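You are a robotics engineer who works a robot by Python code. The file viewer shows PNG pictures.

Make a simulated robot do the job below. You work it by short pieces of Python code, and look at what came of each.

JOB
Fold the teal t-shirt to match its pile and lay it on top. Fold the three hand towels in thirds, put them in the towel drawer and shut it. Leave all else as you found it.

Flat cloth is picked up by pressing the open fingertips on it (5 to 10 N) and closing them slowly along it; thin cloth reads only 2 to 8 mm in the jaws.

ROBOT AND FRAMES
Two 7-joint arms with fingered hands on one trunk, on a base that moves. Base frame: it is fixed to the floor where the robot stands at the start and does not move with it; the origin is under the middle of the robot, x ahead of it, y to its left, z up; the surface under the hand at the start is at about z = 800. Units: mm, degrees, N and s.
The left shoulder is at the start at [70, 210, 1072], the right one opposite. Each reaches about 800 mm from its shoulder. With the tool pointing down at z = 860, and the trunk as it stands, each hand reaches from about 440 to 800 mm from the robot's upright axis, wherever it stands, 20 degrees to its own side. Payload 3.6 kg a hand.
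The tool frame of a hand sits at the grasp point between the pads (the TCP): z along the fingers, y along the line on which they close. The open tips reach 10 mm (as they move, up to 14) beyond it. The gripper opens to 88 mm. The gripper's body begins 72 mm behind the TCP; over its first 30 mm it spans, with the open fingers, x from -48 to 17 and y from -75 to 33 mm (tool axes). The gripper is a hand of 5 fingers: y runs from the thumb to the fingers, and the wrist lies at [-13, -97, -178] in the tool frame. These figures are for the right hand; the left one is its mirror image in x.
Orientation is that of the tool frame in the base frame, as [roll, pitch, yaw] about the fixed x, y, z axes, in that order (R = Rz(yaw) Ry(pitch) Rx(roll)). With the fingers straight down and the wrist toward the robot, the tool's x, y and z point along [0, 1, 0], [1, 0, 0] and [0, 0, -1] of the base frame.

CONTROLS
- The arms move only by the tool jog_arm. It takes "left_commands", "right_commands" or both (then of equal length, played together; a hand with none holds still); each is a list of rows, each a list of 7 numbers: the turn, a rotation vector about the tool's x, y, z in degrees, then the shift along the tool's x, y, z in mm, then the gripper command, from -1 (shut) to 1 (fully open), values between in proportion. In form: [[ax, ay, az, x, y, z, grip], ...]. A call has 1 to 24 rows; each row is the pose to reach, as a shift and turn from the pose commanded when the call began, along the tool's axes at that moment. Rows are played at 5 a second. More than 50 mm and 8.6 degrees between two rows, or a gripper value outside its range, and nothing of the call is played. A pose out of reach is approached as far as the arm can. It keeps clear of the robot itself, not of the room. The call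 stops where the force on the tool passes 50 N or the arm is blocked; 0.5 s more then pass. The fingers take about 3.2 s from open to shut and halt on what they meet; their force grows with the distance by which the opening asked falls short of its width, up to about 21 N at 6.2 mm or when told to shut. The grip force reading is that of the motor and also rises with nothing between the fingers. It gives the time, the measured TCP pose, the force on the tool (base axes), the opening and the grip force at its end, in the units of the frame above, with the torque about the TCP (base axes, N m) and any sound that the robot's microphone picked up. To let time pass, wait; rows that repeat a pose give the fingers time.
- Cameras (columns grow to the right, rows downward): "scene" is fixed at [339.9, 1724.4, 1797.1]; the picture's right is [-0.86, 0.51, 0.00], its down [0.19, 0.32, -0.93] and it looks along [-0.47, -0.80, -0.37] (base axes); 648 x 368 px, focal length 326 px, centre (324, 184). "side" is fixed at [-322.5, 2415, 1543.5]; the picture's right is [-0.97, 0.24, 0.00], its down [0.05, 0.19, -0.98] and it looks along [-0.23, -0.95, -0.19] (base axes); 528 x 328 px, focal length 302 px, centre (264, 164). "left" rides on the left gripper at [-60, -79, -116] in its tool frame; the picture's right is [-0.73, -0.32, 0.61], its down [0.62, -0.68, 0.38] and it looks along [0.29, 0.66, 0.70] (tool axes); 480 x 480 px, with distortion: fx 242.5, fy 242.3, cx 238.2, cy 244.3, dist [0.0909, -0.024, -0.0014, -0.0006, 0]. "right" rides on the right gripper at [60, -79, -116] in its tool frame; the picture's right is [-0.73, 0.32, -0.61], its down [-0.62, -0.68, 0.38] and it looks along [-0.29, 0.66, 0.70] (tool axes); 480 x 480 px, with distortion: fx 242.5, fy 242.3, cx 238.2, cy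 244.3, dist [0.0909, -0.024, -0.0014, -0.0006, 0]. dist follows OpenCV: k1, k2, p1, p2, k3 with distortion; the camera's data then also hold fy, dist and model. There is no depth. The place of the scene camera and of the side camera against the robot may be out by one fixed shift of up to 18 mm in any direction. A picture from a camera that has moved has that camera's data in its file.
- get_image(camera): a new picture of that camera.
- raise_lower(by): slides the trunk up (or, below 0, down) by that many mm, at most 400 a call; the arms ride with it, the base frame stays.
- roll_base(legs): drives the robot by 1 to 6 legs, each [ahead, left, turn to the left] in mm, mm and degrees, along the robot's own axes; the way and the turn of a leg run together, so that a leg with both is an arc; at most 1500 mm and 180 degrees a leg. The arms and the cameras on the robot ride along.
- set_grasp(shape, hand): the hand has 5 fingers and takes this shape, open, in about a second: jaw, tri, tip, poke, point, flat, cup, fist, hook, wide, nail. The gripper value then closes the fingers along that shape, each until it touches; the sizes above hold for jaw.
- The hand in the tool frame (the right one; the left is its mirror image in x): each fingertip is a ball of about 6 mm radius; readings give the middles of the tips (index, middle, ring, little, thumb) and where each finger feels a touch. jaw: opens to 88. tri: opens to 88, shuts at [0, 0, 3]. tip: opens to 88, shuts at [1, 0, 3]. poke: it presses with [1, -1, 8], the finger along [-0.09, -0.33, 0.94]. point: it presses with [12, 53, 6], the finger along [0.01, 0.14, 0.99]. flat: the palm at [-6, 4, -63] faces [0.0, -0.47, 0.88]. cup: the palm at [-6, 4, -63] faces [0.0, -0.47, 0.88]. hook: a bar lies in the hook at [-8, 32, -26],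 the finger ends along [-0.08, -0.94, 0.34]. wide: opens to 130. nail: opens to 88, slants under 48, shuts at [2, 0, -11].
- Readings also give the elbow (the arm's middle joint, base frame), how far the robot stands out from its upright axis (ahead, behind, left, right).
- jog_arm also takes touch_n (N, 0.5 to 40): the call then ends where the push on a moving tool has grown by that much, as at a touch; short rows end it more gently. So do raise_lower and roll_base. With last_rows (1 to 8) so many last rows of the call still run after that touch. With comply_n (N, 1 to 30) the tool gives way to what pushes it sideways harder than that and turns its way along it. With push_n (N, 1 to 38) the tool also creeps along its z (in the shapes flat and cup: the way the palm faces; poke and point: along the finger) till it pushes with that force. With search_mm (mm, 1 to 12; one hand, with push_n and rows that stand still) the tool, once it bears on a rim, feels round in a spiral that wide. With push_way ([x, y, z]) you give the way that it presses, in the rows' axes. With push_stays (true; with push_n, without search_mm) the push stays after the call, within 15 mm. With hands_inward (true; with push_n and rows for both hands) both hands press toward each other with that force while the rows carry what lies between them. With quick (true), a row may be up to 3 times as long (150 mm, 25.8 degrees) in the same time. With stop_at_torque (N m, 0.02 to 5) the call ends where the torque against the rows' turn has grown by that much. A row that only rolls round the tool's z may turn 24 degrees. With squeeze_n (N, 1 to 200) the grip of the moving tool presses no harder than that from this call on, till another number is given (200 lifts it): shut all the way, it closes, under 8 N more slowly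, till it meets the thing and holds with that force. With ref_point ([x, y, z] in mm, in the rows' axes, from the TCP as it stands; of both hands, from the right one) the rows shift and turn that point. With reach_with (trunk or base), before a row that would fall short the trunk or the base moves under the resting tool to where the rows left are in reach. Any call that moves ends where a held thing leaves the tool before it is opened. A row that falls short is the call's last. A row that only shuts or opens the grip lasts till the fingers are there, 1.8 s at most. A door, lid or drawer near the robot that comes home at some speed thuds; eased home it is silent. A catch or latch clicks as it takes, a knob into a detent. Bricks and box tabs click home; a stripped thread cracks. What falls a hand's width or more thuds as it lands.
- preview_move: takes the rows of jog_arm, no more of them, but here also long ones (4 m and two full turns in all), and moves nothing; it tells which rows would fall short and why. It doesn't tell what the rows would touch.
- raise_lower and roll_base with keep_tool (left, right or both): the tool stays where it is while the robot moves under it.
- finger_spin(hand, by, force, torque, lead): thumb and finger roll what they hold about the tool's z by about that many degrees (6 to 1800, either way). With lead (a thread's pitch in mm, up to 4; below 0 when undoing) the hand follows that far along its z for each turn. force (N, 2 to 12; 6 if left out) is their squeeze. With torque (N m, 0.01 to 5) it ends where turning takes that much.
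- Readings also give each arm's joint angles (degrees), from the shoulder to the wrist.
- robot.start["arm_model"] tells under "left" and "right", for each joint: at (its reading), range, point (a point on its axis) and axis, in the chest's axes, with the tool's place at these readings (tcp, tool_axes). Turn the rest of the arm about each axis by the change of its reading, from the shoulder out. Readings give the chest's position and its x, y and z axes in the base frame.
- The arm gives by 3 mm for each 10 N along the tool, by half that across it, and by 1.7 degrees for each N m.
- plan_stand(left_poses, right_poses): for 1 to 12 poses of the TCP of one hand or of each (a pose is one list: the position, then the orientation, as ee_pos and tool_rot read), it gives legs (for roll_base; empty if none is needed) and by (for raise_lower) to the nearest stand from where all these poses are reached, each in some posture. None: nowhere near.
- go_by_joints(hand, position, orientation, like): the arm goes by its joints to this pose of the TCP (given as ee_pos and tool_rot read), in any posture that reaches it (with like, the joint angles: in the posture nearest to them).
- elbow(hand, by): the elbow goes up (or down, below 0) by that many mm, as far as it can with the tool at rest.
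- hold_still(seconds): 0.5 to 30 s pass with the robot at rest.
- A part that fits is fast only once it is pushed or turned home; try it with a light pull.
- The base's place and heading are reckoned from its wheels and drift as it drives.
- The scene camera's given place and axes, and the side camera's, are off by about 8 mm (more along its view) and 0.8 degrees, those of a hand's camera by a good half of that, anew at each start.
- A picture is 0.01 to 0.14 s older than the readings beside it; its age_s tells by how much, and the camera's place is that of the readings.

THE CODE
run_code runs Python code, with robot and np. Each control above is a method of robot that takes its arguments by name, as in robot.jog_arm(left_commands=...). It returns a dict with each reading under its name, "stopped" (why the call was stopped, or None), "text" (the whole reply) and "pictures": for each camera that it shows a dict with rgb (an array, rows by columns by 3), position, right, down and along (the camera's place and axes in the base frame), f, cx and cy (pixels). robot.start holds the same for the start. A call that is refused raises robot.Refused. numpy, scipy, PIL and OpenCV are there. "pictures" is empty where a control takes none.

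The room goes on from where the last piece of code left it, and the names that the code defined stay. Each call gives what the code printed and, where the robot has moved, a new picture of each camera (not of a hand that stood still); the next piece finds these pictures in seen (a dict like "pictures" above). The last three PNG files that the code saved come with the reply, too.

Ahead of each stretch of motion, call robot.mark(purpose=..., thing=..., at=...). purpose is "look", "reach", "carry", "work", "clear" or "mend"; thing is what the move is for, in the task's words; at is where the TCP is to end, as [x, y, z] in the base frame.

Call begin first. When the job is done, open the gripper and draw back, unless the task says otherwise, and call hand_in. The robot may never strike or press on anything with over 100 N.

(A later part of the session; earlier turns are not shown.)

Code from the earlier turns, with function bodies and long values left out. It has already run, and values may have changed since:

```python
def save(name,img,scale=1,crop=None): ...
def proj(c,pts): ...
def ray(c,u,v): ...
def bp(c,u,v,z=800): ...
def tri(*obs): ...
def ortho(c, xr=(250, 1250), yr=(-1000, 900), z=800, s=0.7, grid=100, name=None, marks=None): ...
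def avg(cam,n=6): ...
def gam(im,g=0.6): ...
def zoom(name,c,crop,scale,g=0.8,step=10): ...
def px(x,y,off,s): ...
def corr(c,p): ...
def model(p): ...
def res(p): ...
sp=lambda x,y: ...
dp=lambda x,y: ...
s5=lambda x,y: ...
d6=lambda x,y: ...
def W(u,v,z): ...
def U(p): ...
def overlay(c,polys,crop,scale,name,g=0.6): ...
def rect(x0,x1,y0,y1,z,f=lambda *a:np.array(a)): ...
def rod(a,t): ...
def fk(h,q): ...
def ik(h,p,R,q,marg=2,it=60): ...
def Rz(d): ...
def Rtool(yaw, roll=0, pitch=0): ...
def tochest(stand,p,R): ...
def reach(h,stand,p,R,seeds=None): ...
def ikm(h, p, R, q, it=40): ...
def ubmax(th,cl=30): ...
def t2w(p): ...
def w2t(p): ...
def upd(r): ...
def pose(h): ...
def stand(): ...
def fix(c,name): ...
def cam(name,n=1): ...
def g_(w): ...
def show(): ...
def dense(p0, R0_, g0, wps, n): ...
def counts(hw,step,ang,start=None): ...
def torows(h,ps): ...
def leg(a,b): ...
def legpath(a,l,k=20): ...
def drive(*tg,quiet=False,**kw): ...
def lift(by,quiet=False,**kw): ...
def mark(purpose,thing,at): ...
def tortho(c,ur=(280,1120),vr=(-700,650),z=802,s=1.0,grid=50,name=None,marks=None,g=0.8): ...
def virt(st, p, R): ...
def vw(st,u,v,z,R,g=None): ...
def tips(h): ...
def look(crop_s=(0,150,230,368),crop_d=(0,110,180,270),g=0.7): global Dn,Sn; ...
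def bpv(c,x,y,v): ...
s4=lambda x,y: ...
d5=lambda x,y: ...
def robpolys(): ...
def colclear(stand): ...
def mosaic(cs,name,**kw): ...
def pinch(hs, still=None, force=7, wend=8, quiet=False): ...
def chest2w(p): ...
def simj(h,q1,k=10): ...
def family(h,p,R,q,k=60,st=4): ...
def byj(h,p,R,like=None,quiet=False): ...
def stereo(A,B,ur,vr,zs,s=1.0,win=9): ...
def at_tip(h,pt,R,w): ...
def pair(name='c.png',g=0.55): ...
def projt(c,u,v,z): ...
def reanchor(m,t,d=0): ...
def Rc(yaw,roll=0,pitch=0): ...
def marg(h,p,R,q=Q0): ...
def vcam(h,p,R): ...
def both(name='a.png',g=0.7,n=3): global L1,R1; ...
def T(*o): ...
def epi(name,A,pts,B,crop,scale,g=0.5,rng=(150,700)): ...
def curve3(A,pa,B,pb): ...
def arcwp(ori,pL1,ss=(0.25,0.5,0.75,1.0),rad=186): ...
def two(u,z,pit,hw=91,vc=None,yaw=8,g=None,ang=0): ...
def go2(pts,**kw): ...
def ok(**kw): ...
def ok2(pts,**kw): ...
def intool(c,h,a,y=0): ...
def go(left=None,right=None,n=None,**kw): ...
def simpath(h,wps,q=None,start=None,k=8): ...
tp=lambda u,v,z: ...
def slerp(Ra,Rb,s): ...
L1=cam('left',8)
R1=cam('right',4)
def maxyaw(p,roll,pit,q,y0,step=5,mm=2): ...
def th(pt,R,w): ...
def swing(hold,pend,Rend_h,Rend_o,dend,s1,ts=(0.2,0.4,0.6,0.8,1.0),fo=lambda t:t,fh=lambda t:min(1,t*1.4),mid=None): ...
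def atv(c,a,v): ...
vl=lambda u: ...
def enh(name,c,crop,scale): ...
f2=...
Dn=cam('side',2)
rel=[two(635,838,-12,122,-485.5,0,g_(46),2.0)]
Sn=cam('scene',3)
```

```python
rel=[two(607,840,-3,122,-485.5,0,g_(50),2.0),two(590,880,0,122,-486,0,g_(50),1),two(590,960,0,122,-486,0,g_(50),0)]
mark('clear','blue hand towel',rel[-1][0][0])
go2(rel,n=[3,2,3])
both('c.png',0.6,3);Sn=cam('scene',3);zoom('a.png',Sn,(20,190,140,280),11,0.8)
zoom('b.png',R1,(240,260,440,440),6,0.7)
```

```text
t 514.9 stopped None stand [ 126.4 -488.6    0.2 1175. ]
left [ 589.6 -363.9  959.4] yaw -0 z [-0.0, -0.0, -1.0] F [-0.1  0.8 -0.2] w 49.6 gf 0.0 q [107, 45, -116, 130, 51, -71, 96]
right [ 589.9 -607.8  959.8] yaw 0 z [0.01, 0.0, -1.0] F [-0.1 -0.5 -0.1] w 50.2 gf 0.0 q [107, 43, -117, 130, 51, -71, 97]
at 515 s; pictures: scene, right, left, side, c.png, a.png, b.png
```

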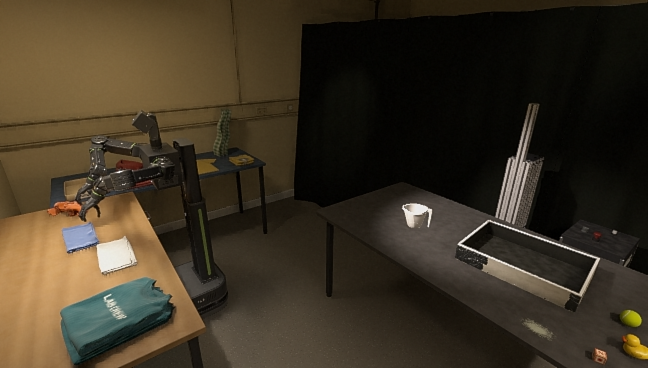

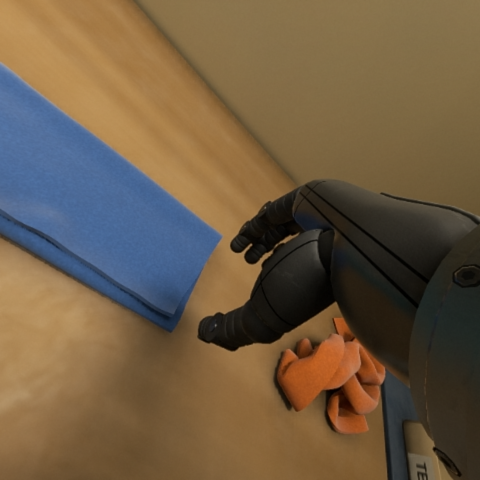

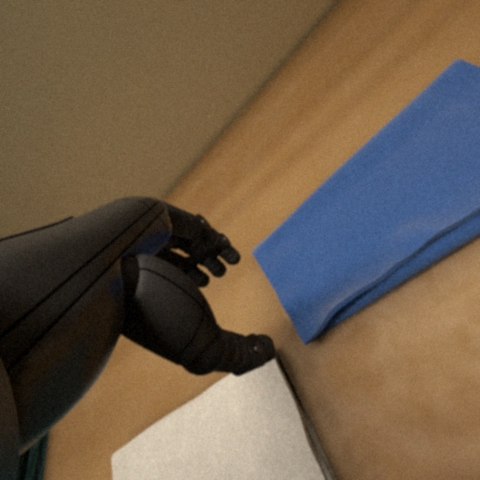

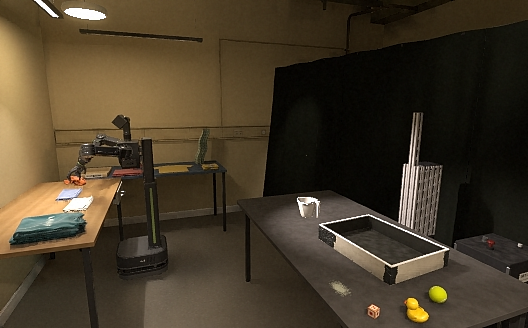

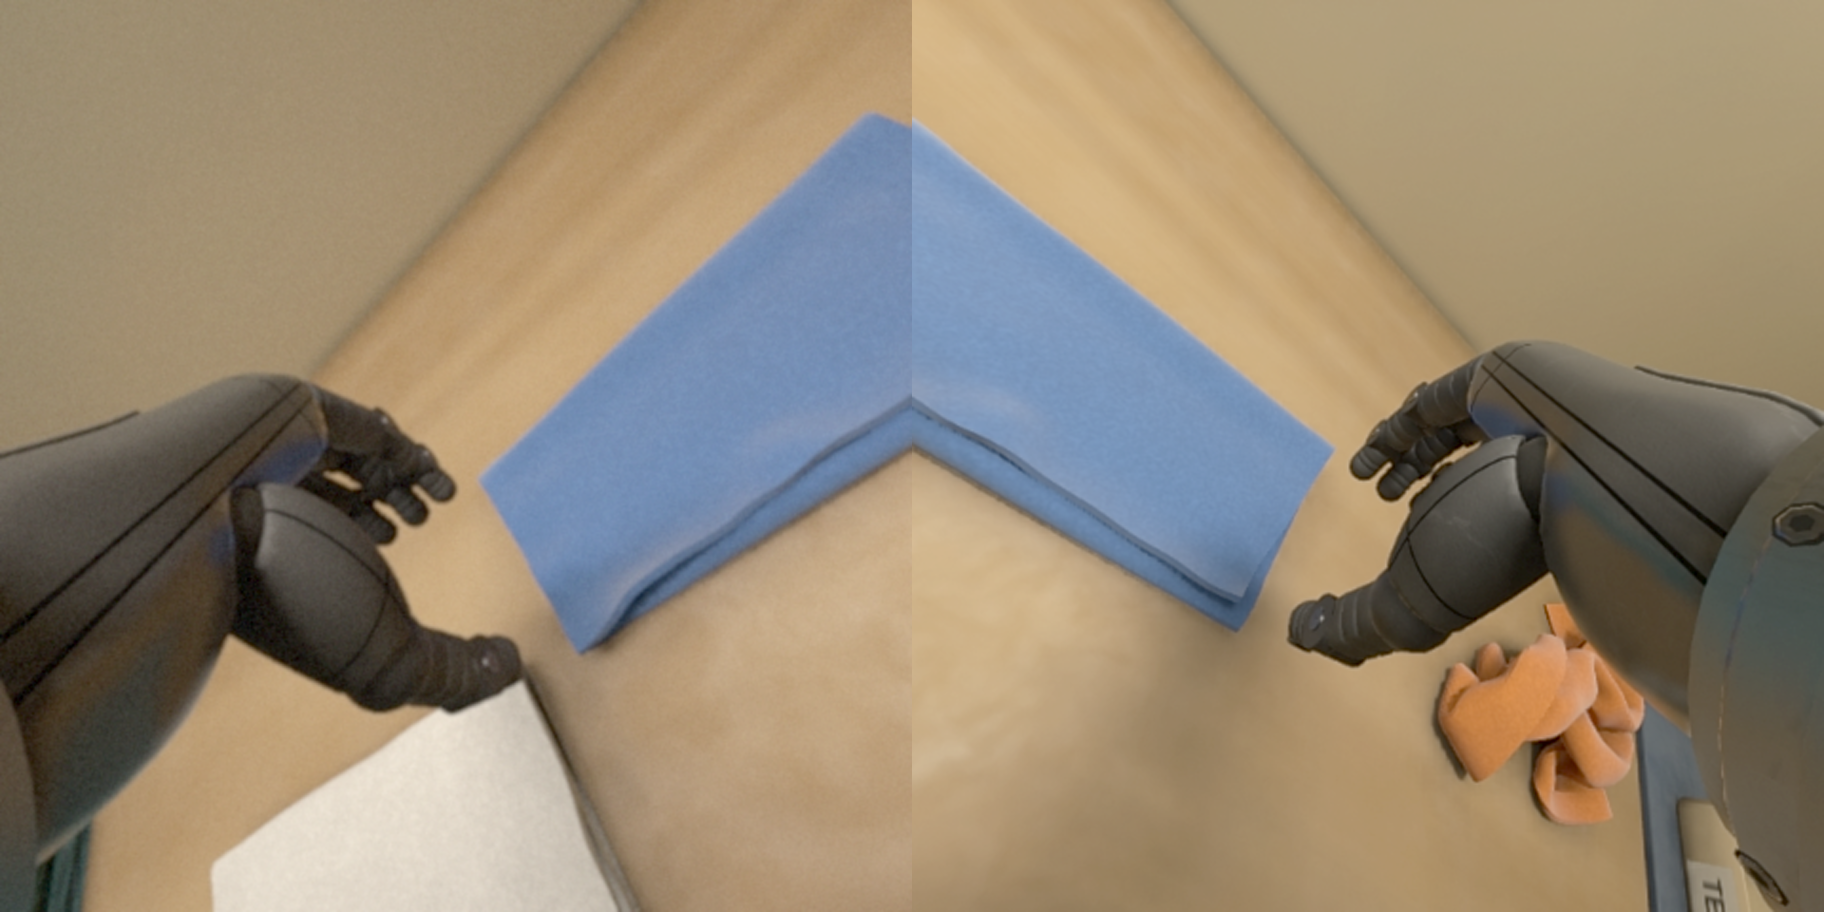

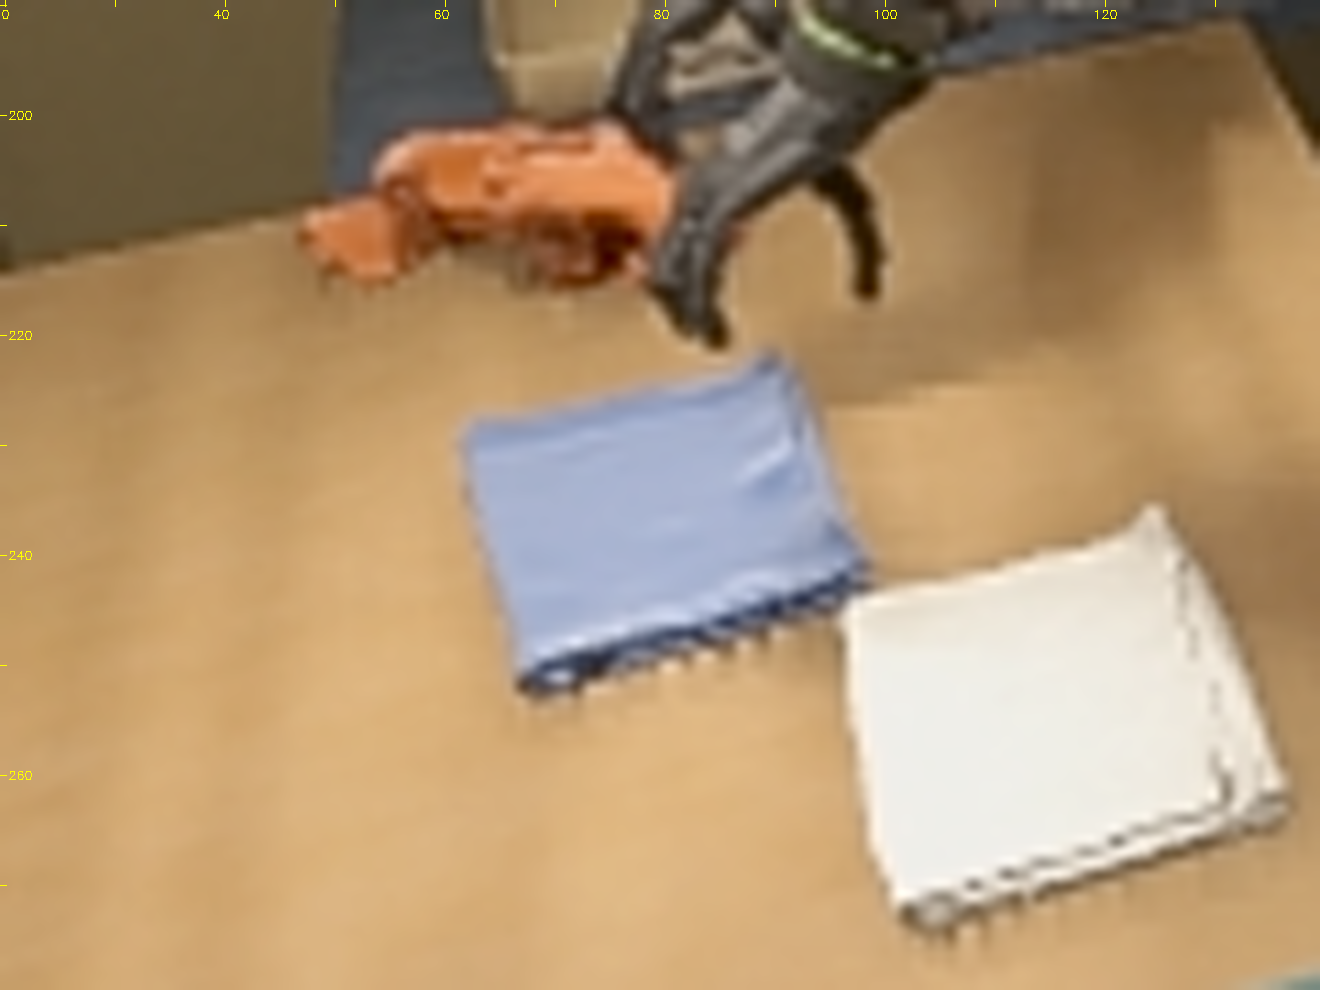

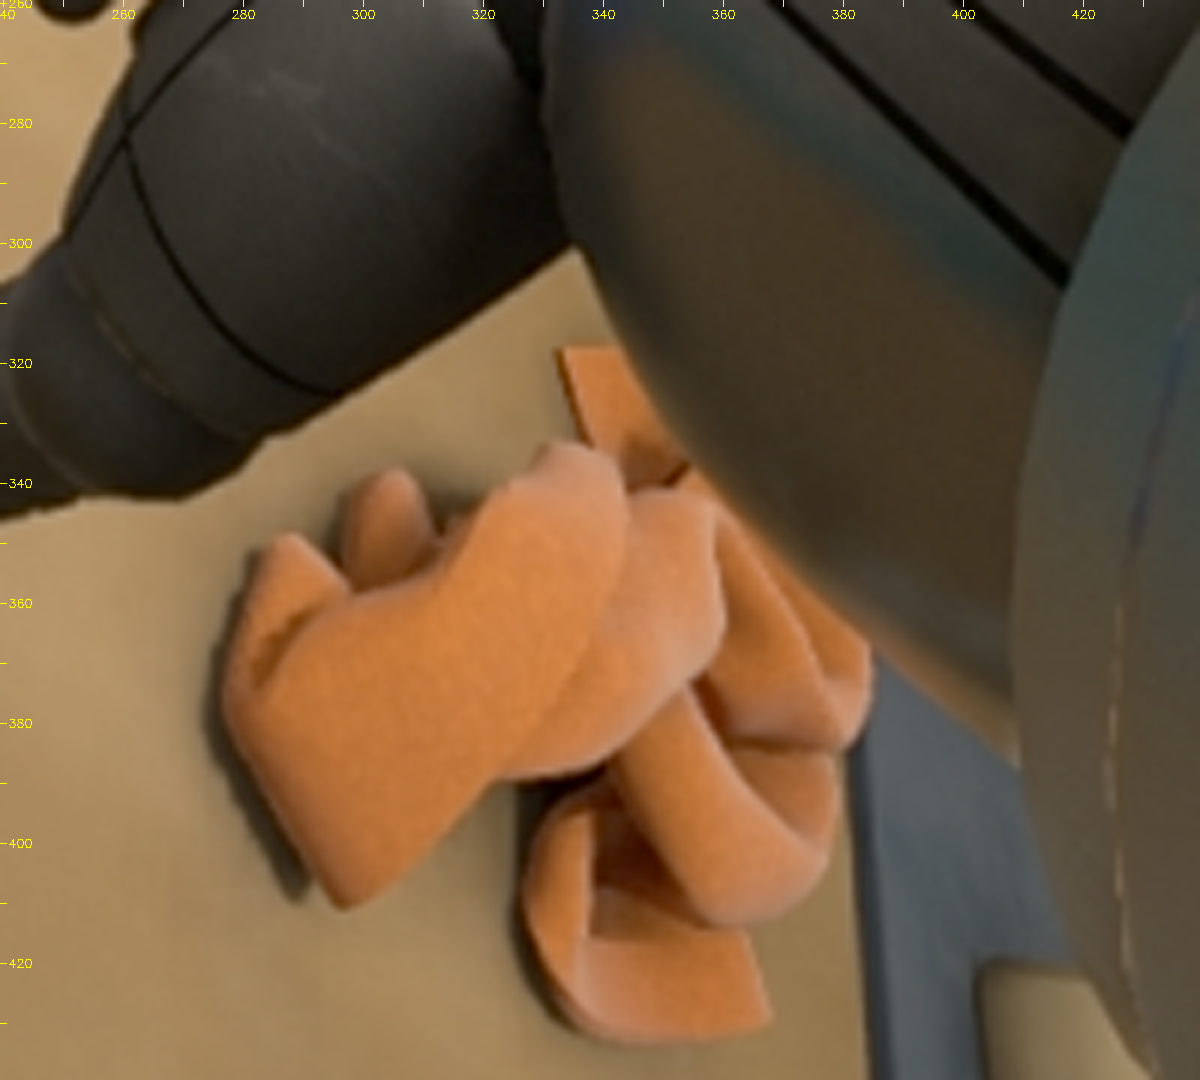

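```python
BLUE=dict(FL=U(bp(L1,253,254,812)),NL=U(bp(L1,306,344,808)),FR=U(bp(R1,221,238,812)),NR=U(bp(R1,171,332,808)))
print({k:v.round().tolist() for k,v in BLUE.items()})
print('white FR',U(bp(L1,275,357,815)).round(),'FL',U(bp(L1,112,454,815)).round())
print('table right edge',[U(bp(R1,*a,800)).round().tolist() for a in[(381,390),(384,440),(387,479)]])
Ro0=R1
mark('reach','orange hand towel',W(545,-905,1005))
lift(45,quiet=True);drive((80,-785,0))
both('c.png',0.7,3);look(crop_s=(20,150,200,280))
```

```text
{'FL': [727.0, -331.0, 812.0], 'NL': [590.0, -335.0, 808.0], 'FR': [749.0, -634.0, 812.0], 'NR': [598.0, -638.0, 808.0]}
white FR [ 594. -298.  815.] FL [611.  -0. 815.]
table right edge [[729.0, -1068.0, 800.0], [650.0, -1064.0, 800.0], [601.0, -1063.0, 800.0]]
t 518.6 stopped None stand [  73.5 -785.7   -0.5 1219.2]
left [ 540.  -663.  1004.3] yaw -0 z [-0.0, -0.0, -1.0] F [-0.3 -0.6 -0.4] w 49.6 gf 0.2 q [107, 45, -116, 130, 51, -71, 96]
right [ 538.7 -906.6 1005. ] yaw 0 z [0.01, 0.0, -1.0] F [ 0.  -0.5  0.3] w 50.2 gf 0.0 q [108, 43, -117, 130, 51, -70, 97]
at 519 s; pictures: scene, right, left, side, c.png, a.png, b.png
```

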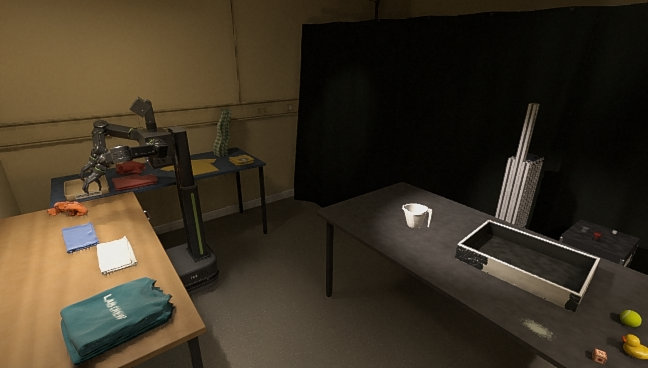

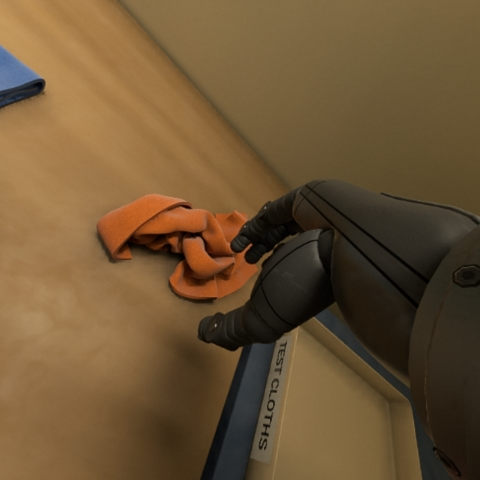

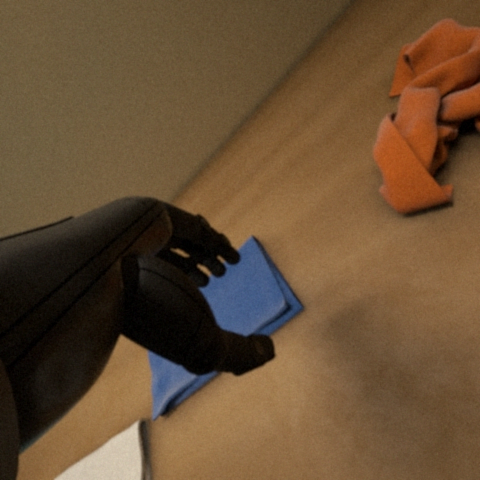

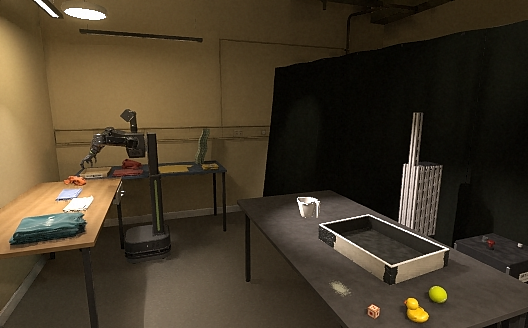

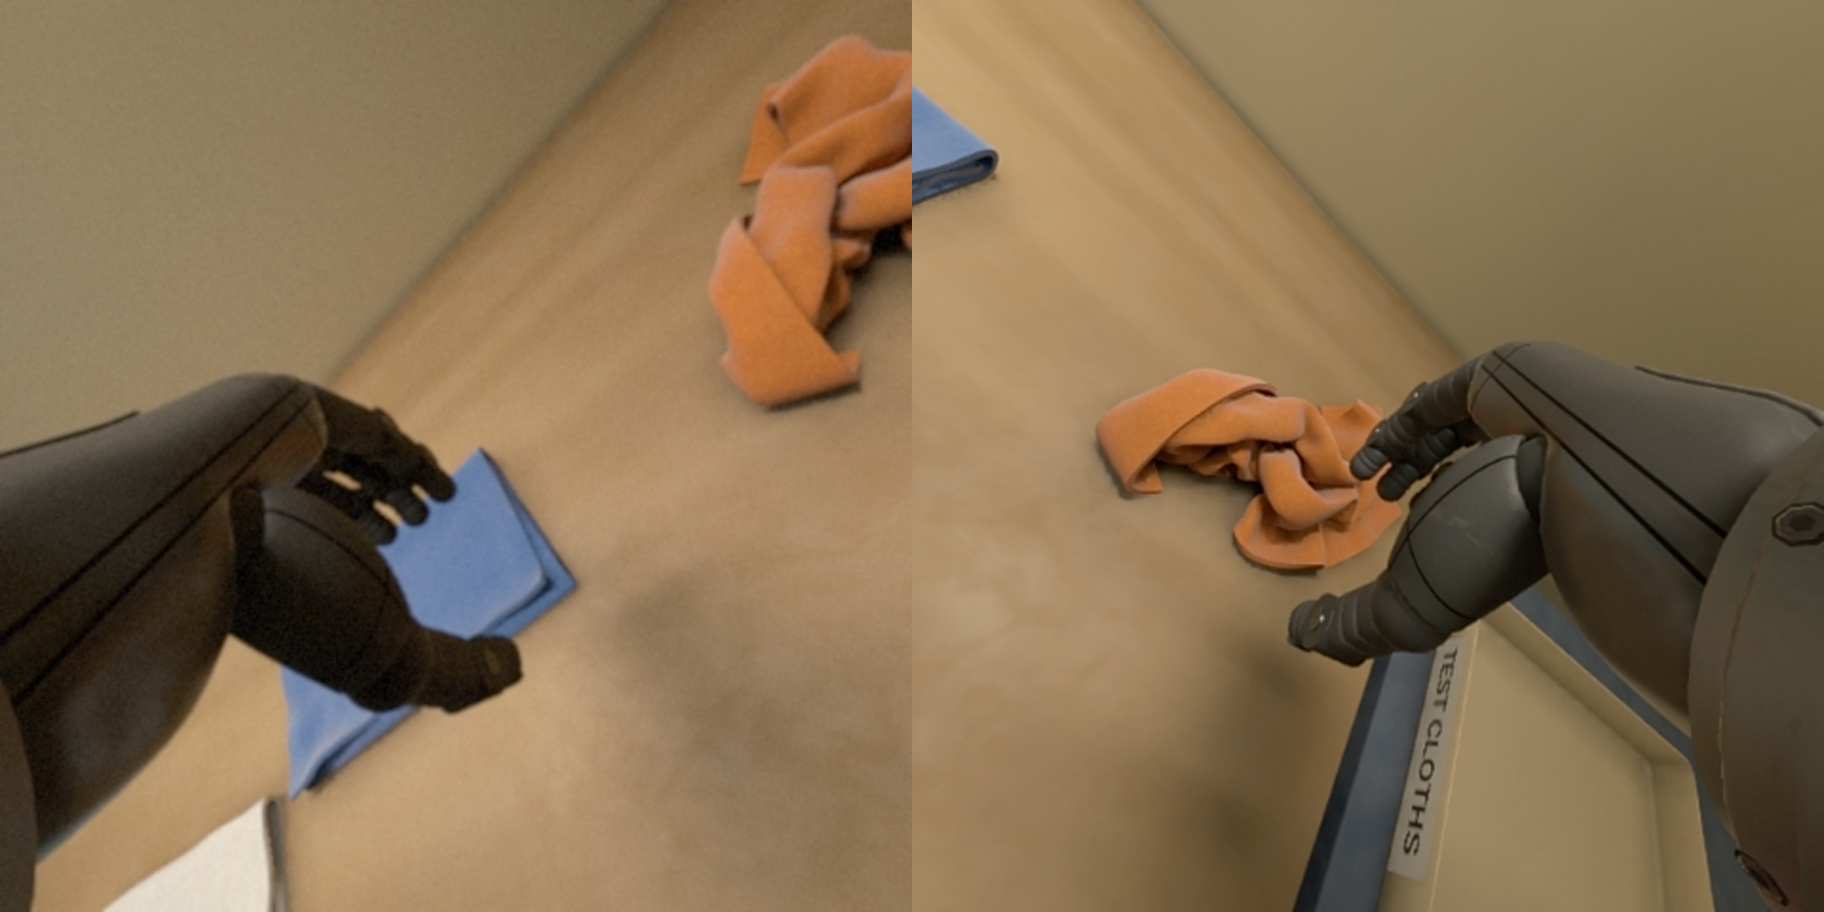

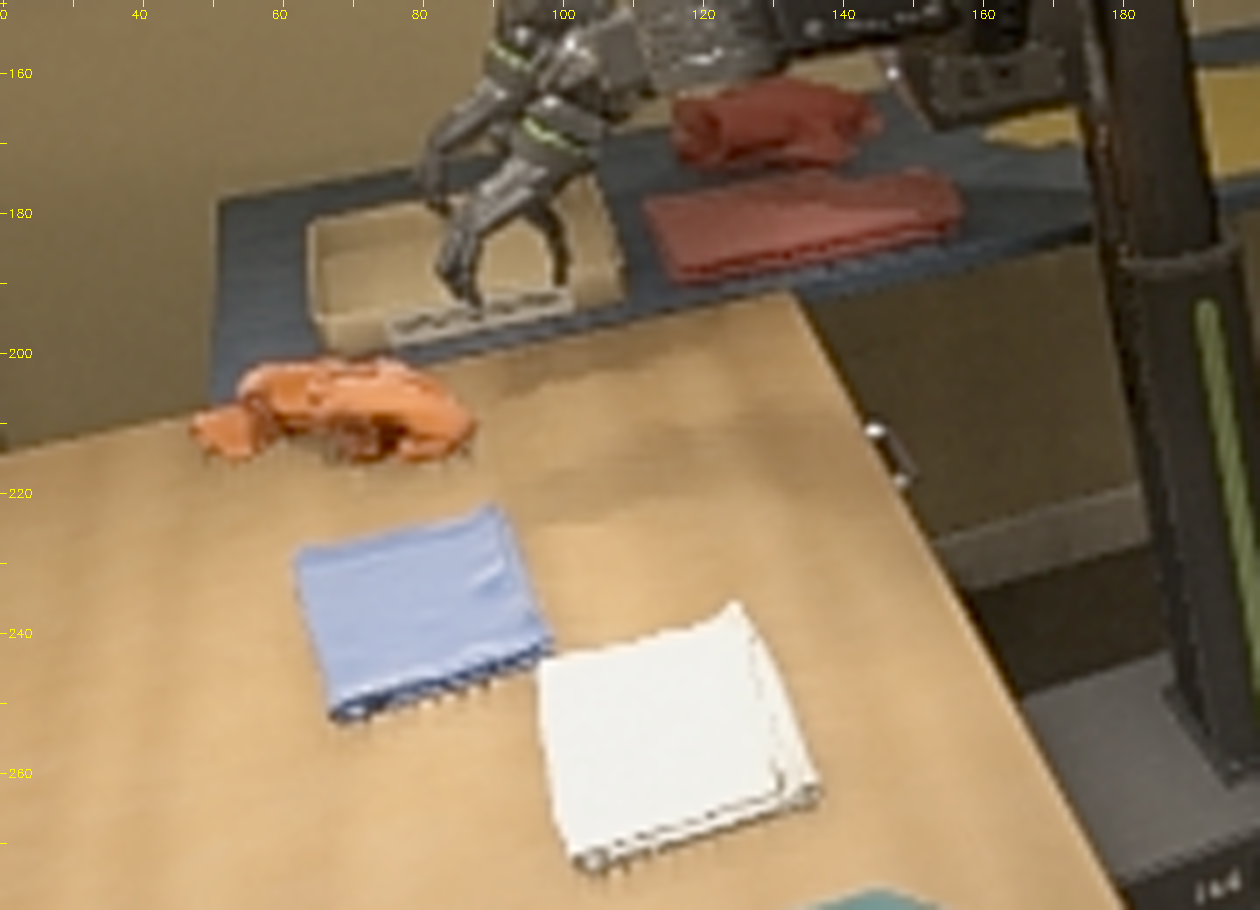

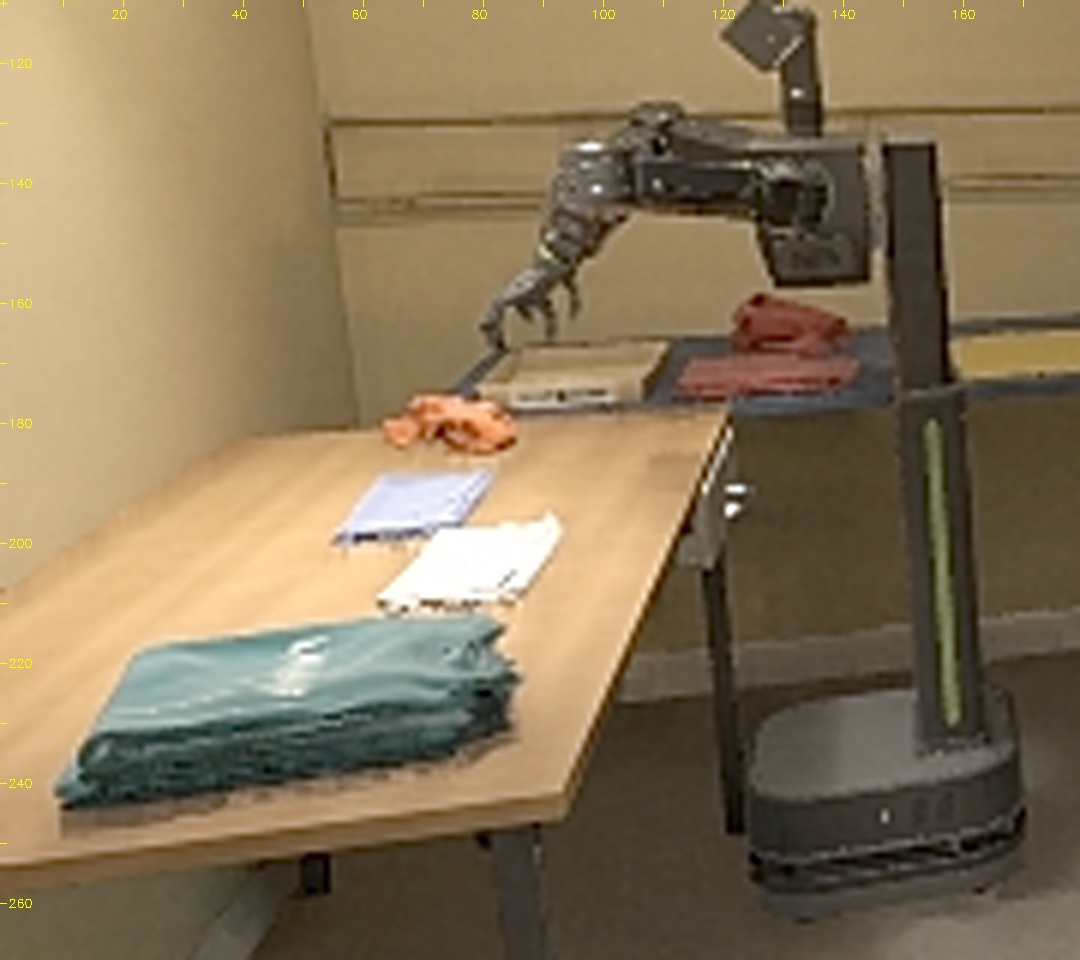

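```python
both('c.png',0.7,5)
Lo1,Ro1=L1,R1
zoom('a.png',R1,(85,180,275,315),8,0.75);zoom('b.png',L1,(350,5,480,230),6,0.7)
print('blue NR',U(bp(L1,304,309,808)).round(),'FR',U(bp(L1,253,236,812)).round(),'NL',U(bp(L1,153,420,808)).round())
```

```text
blue NR [ 590. -640.  808.] FR [ 745. -631.  812.] NL [ 589. -324.  808.]
at 519 s; pictures: c.png, a.png, b.png
```

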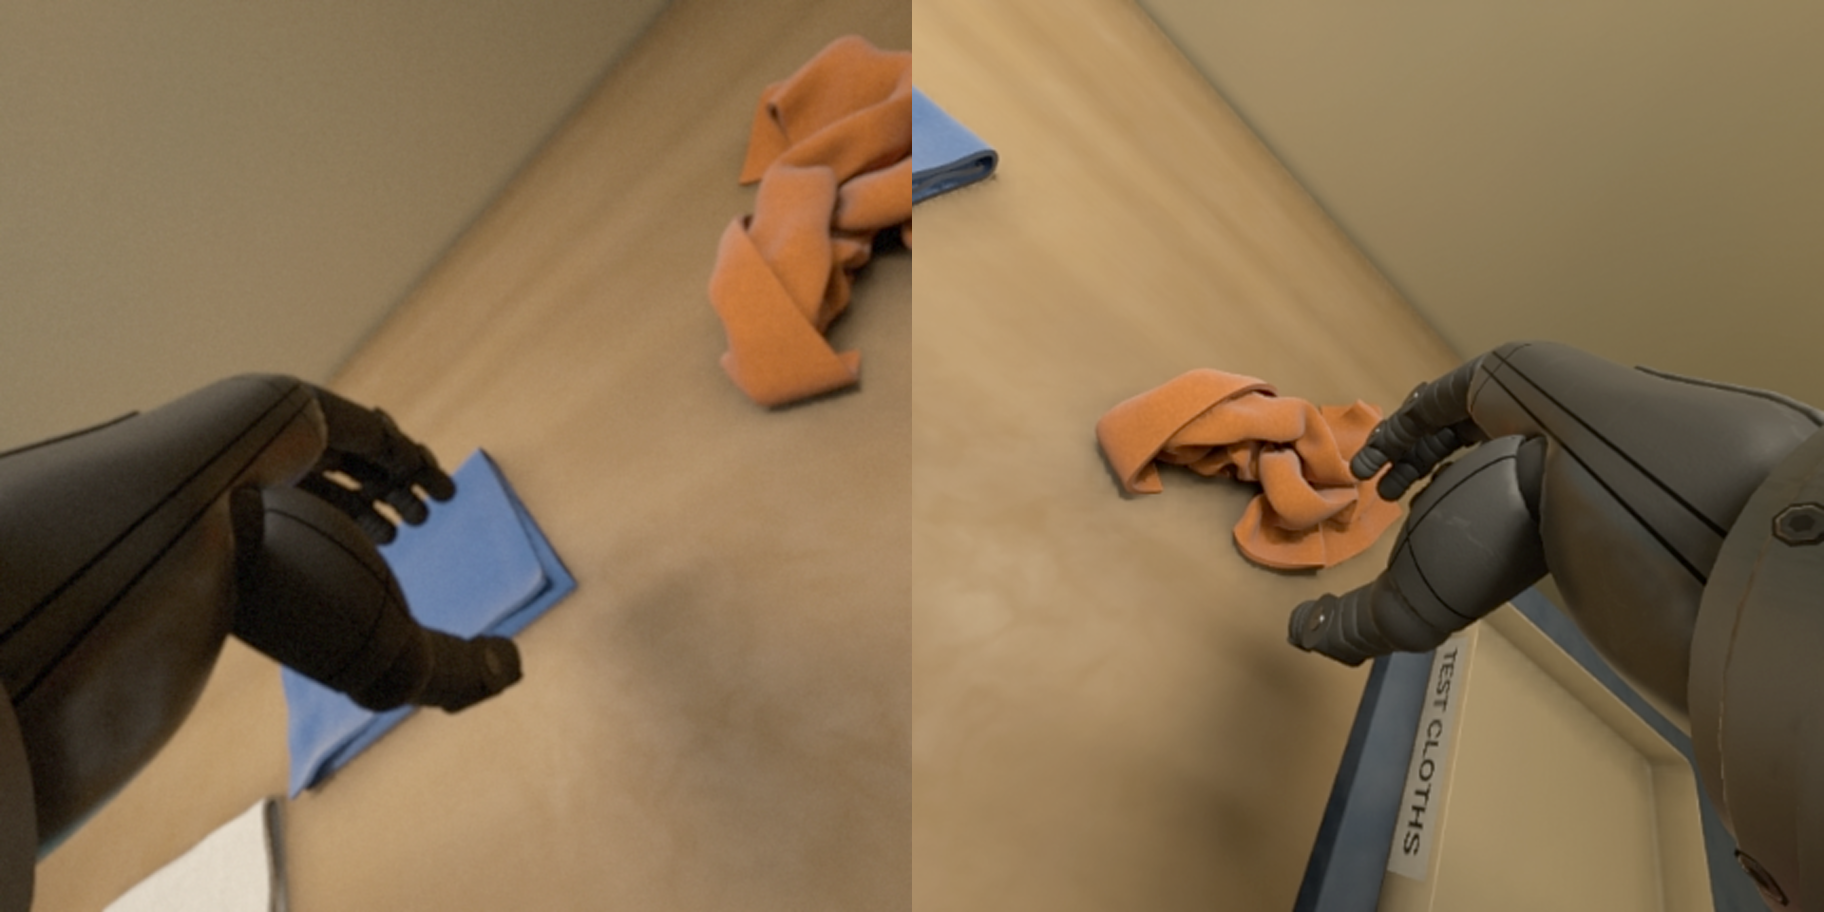

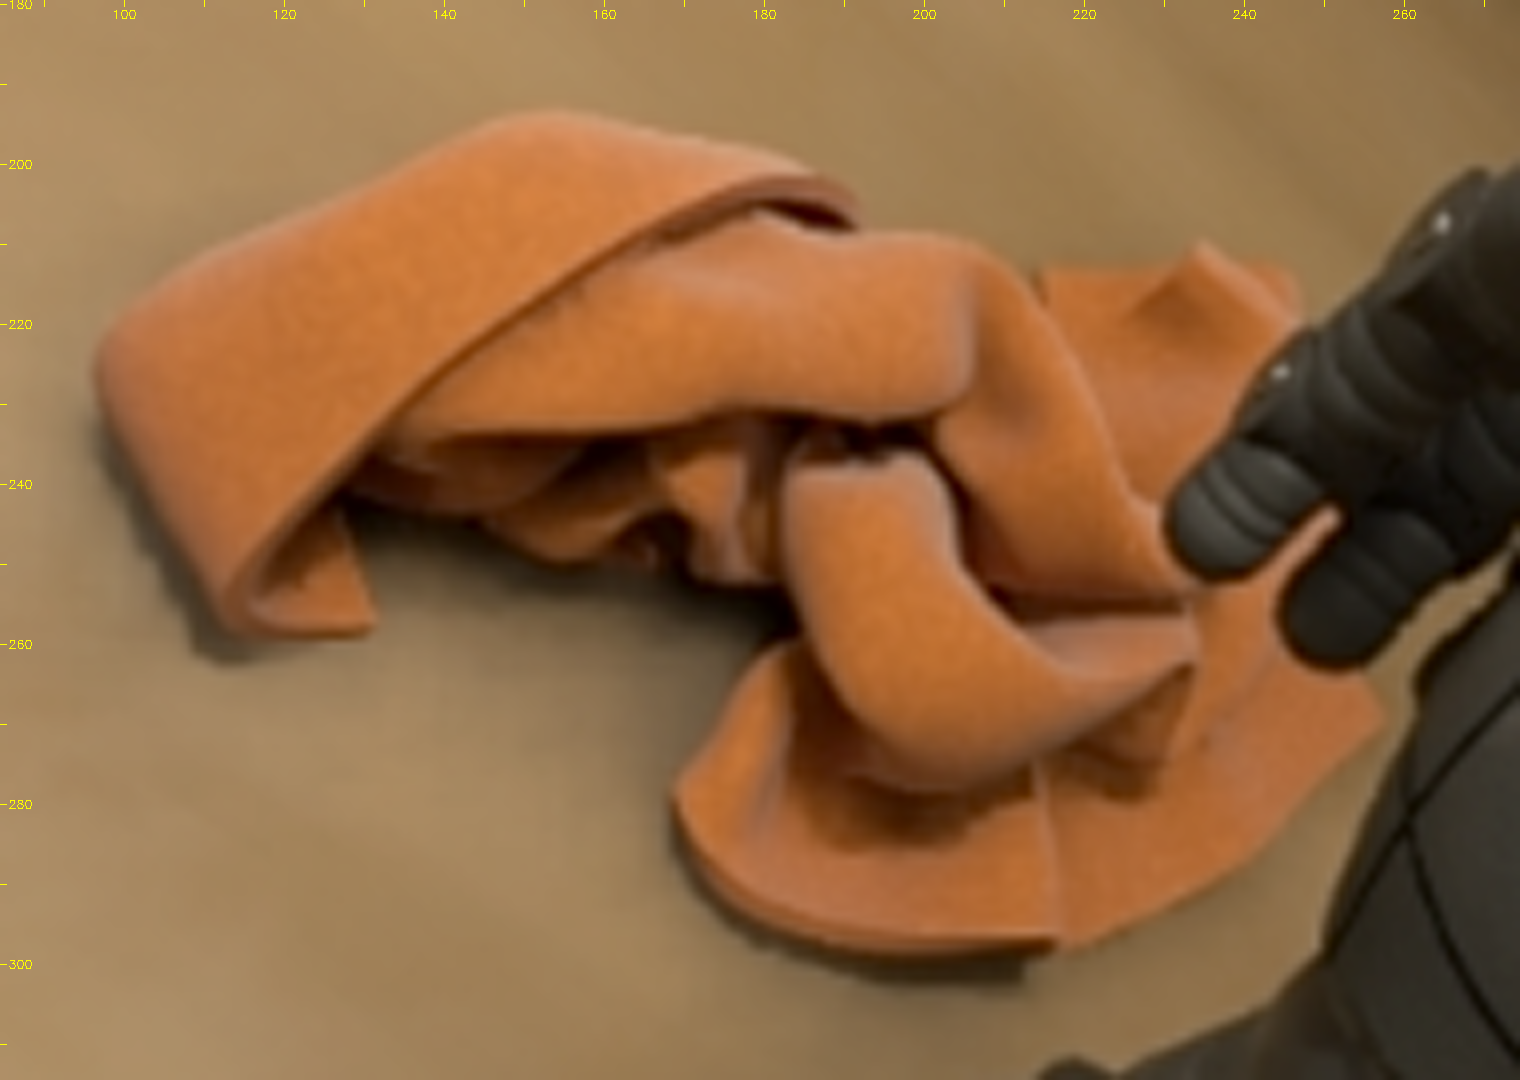

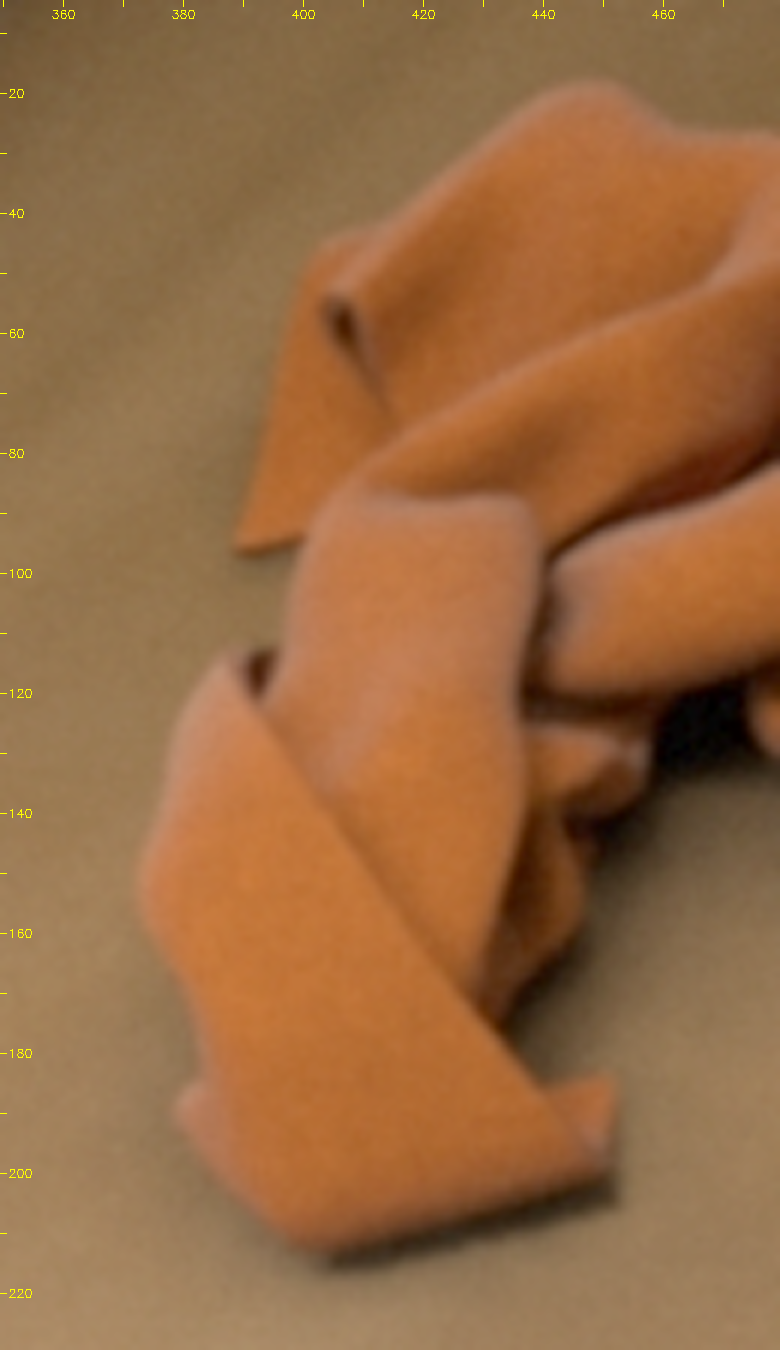

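```python
print('C3',T((Lo1,389,96),(Ro1,215,213)),T((Ro0,333,317.5),(Ro1,215,213)),U(bp(Ro0,333,317.5,804)).round(),U(bp(Ro1,215,213,804)).round(),U(bp(Lo1,389,96,804)).round())
print('C1',T((Lo1,451,184),(Ro1,131,258)))
print('C2',T((Ro0,368,429),(Ro1,217,297)),[U(bp(Ro1,217,297,z)).round().tolist() for z in(804,812,820)])
print('shadow',U(bp(Ro1,212,302,800)).round())
print('e2a');curve3(Ro1,[(205,297.5),(192,296),(180,293),(172,286),(169,280)],Ro0,[(368,429),(360,432),(348,433),(338,431),(331,422),(327,410)])
print('e2b');curve3(Ro1,[(216,288),(214,278)],Ro0,[(368,429),(366,421),(364,414),(362,408)])
print('flat piece',[U(bp(Ro1,*a,803)).round().tolist() for a in[(220,298),(240,287),(257,269)]])
print('fold over',T((Ro0,362,413),(Ro1,203,278)),T((Ro0,378,400),(Ro1,220,270)))
print('table edge',[U(bp(Ro1,*a,800)).round().tolist() for a in[(243,347),(222,415),(203,479)]])
```

```text
C3 (array([ 785.4, -917. ,  802.5]), array([0.4, 0.4])) (array([ 790.6, -917.9,  799.8]), array([1.2, 1.2])) [ 788. -913.  804.] [ 784. -917.  804.] [ 783. -916.  804.]
C1 (array([ 615.7, -855.5,  803. ]), array([0.1, 0.1]))
C2 (array([ 637.3, -985.1,  818.9]), array([1.6, 1.6])) [[644.0, -991.0, 804.0], [639.0, -988.0, 812.0], [635.0, -984.0, 820.0]]
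shadow [ 634. -989.  800.]
e2a
(205, 297.5) [356. 432.] [ 628. -971.  810.] 0.0
(192, 296) [346. 433.] [ 621. -954.  804.] 0.0
(180, 293) [338. 431.] [ 616. -937.  803.] 0.9
(172, 286) [338. 431.] [ 611. -919.  816.] 0.7
(169, 280) [333. 424.] [ 616. -911.  813.] 0.0
e2b
(216, 288) [366. 422.] [ 644. -975.  824.] 0.0
(214, 278) [363. 411.] [ 654. -964.  826.] 0.0
flat piece [[647.0, -997.0, 803.0], [687.0, -1024.0, 803.0], [746.0, -1044.0, 803.0]]
fold over (array([ 642.6, -947.3,  832.4]), array([3.5, 3.5])) (array([ 663.8, -959.8,  848.4]), array([6.2, 6.2]))
table edge [[604.0, -1068.0, 800.0], [515.0, -1068.0, 800.0], [456.0, -1068.0, 800.0]]
at 519 s; pictures: none, as the robot has not moved
```

```python
wp=[(W(592,-978,868),Rtool(27,0,-25),g_(34))]
mark('reach','orange hand towel',wp[-1][0])
if ok(right=wp):
    go(right=wp,n=[7])
    R1=cam('right',5);Ro2=R1;zoom('a.png',R1,(60,120,300,340),6,0.7)
```

```text
t 521.2 stopped None stand [  73.5 -785.7   -0.5 1218.2]
left [ 540.3 -662.5 1004.2] yaw -0 z [-0.0, -0.0, -1.0] F [ 0.2 -0.1  0.1] w 49.6 gf 0.0 q [107, 45, -116, 130, 51, -71, 96]
right [ 593.7 -977.4  868.4] yaw 27 z [0.38, 0.19, -0.91] F [-0.2  0.3  0.2] w 35.6 gf 0.1 q [75, 60, -117, 110, -27, -28, 109]
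at 521 s; pictures: scene, right, side, a.png
```

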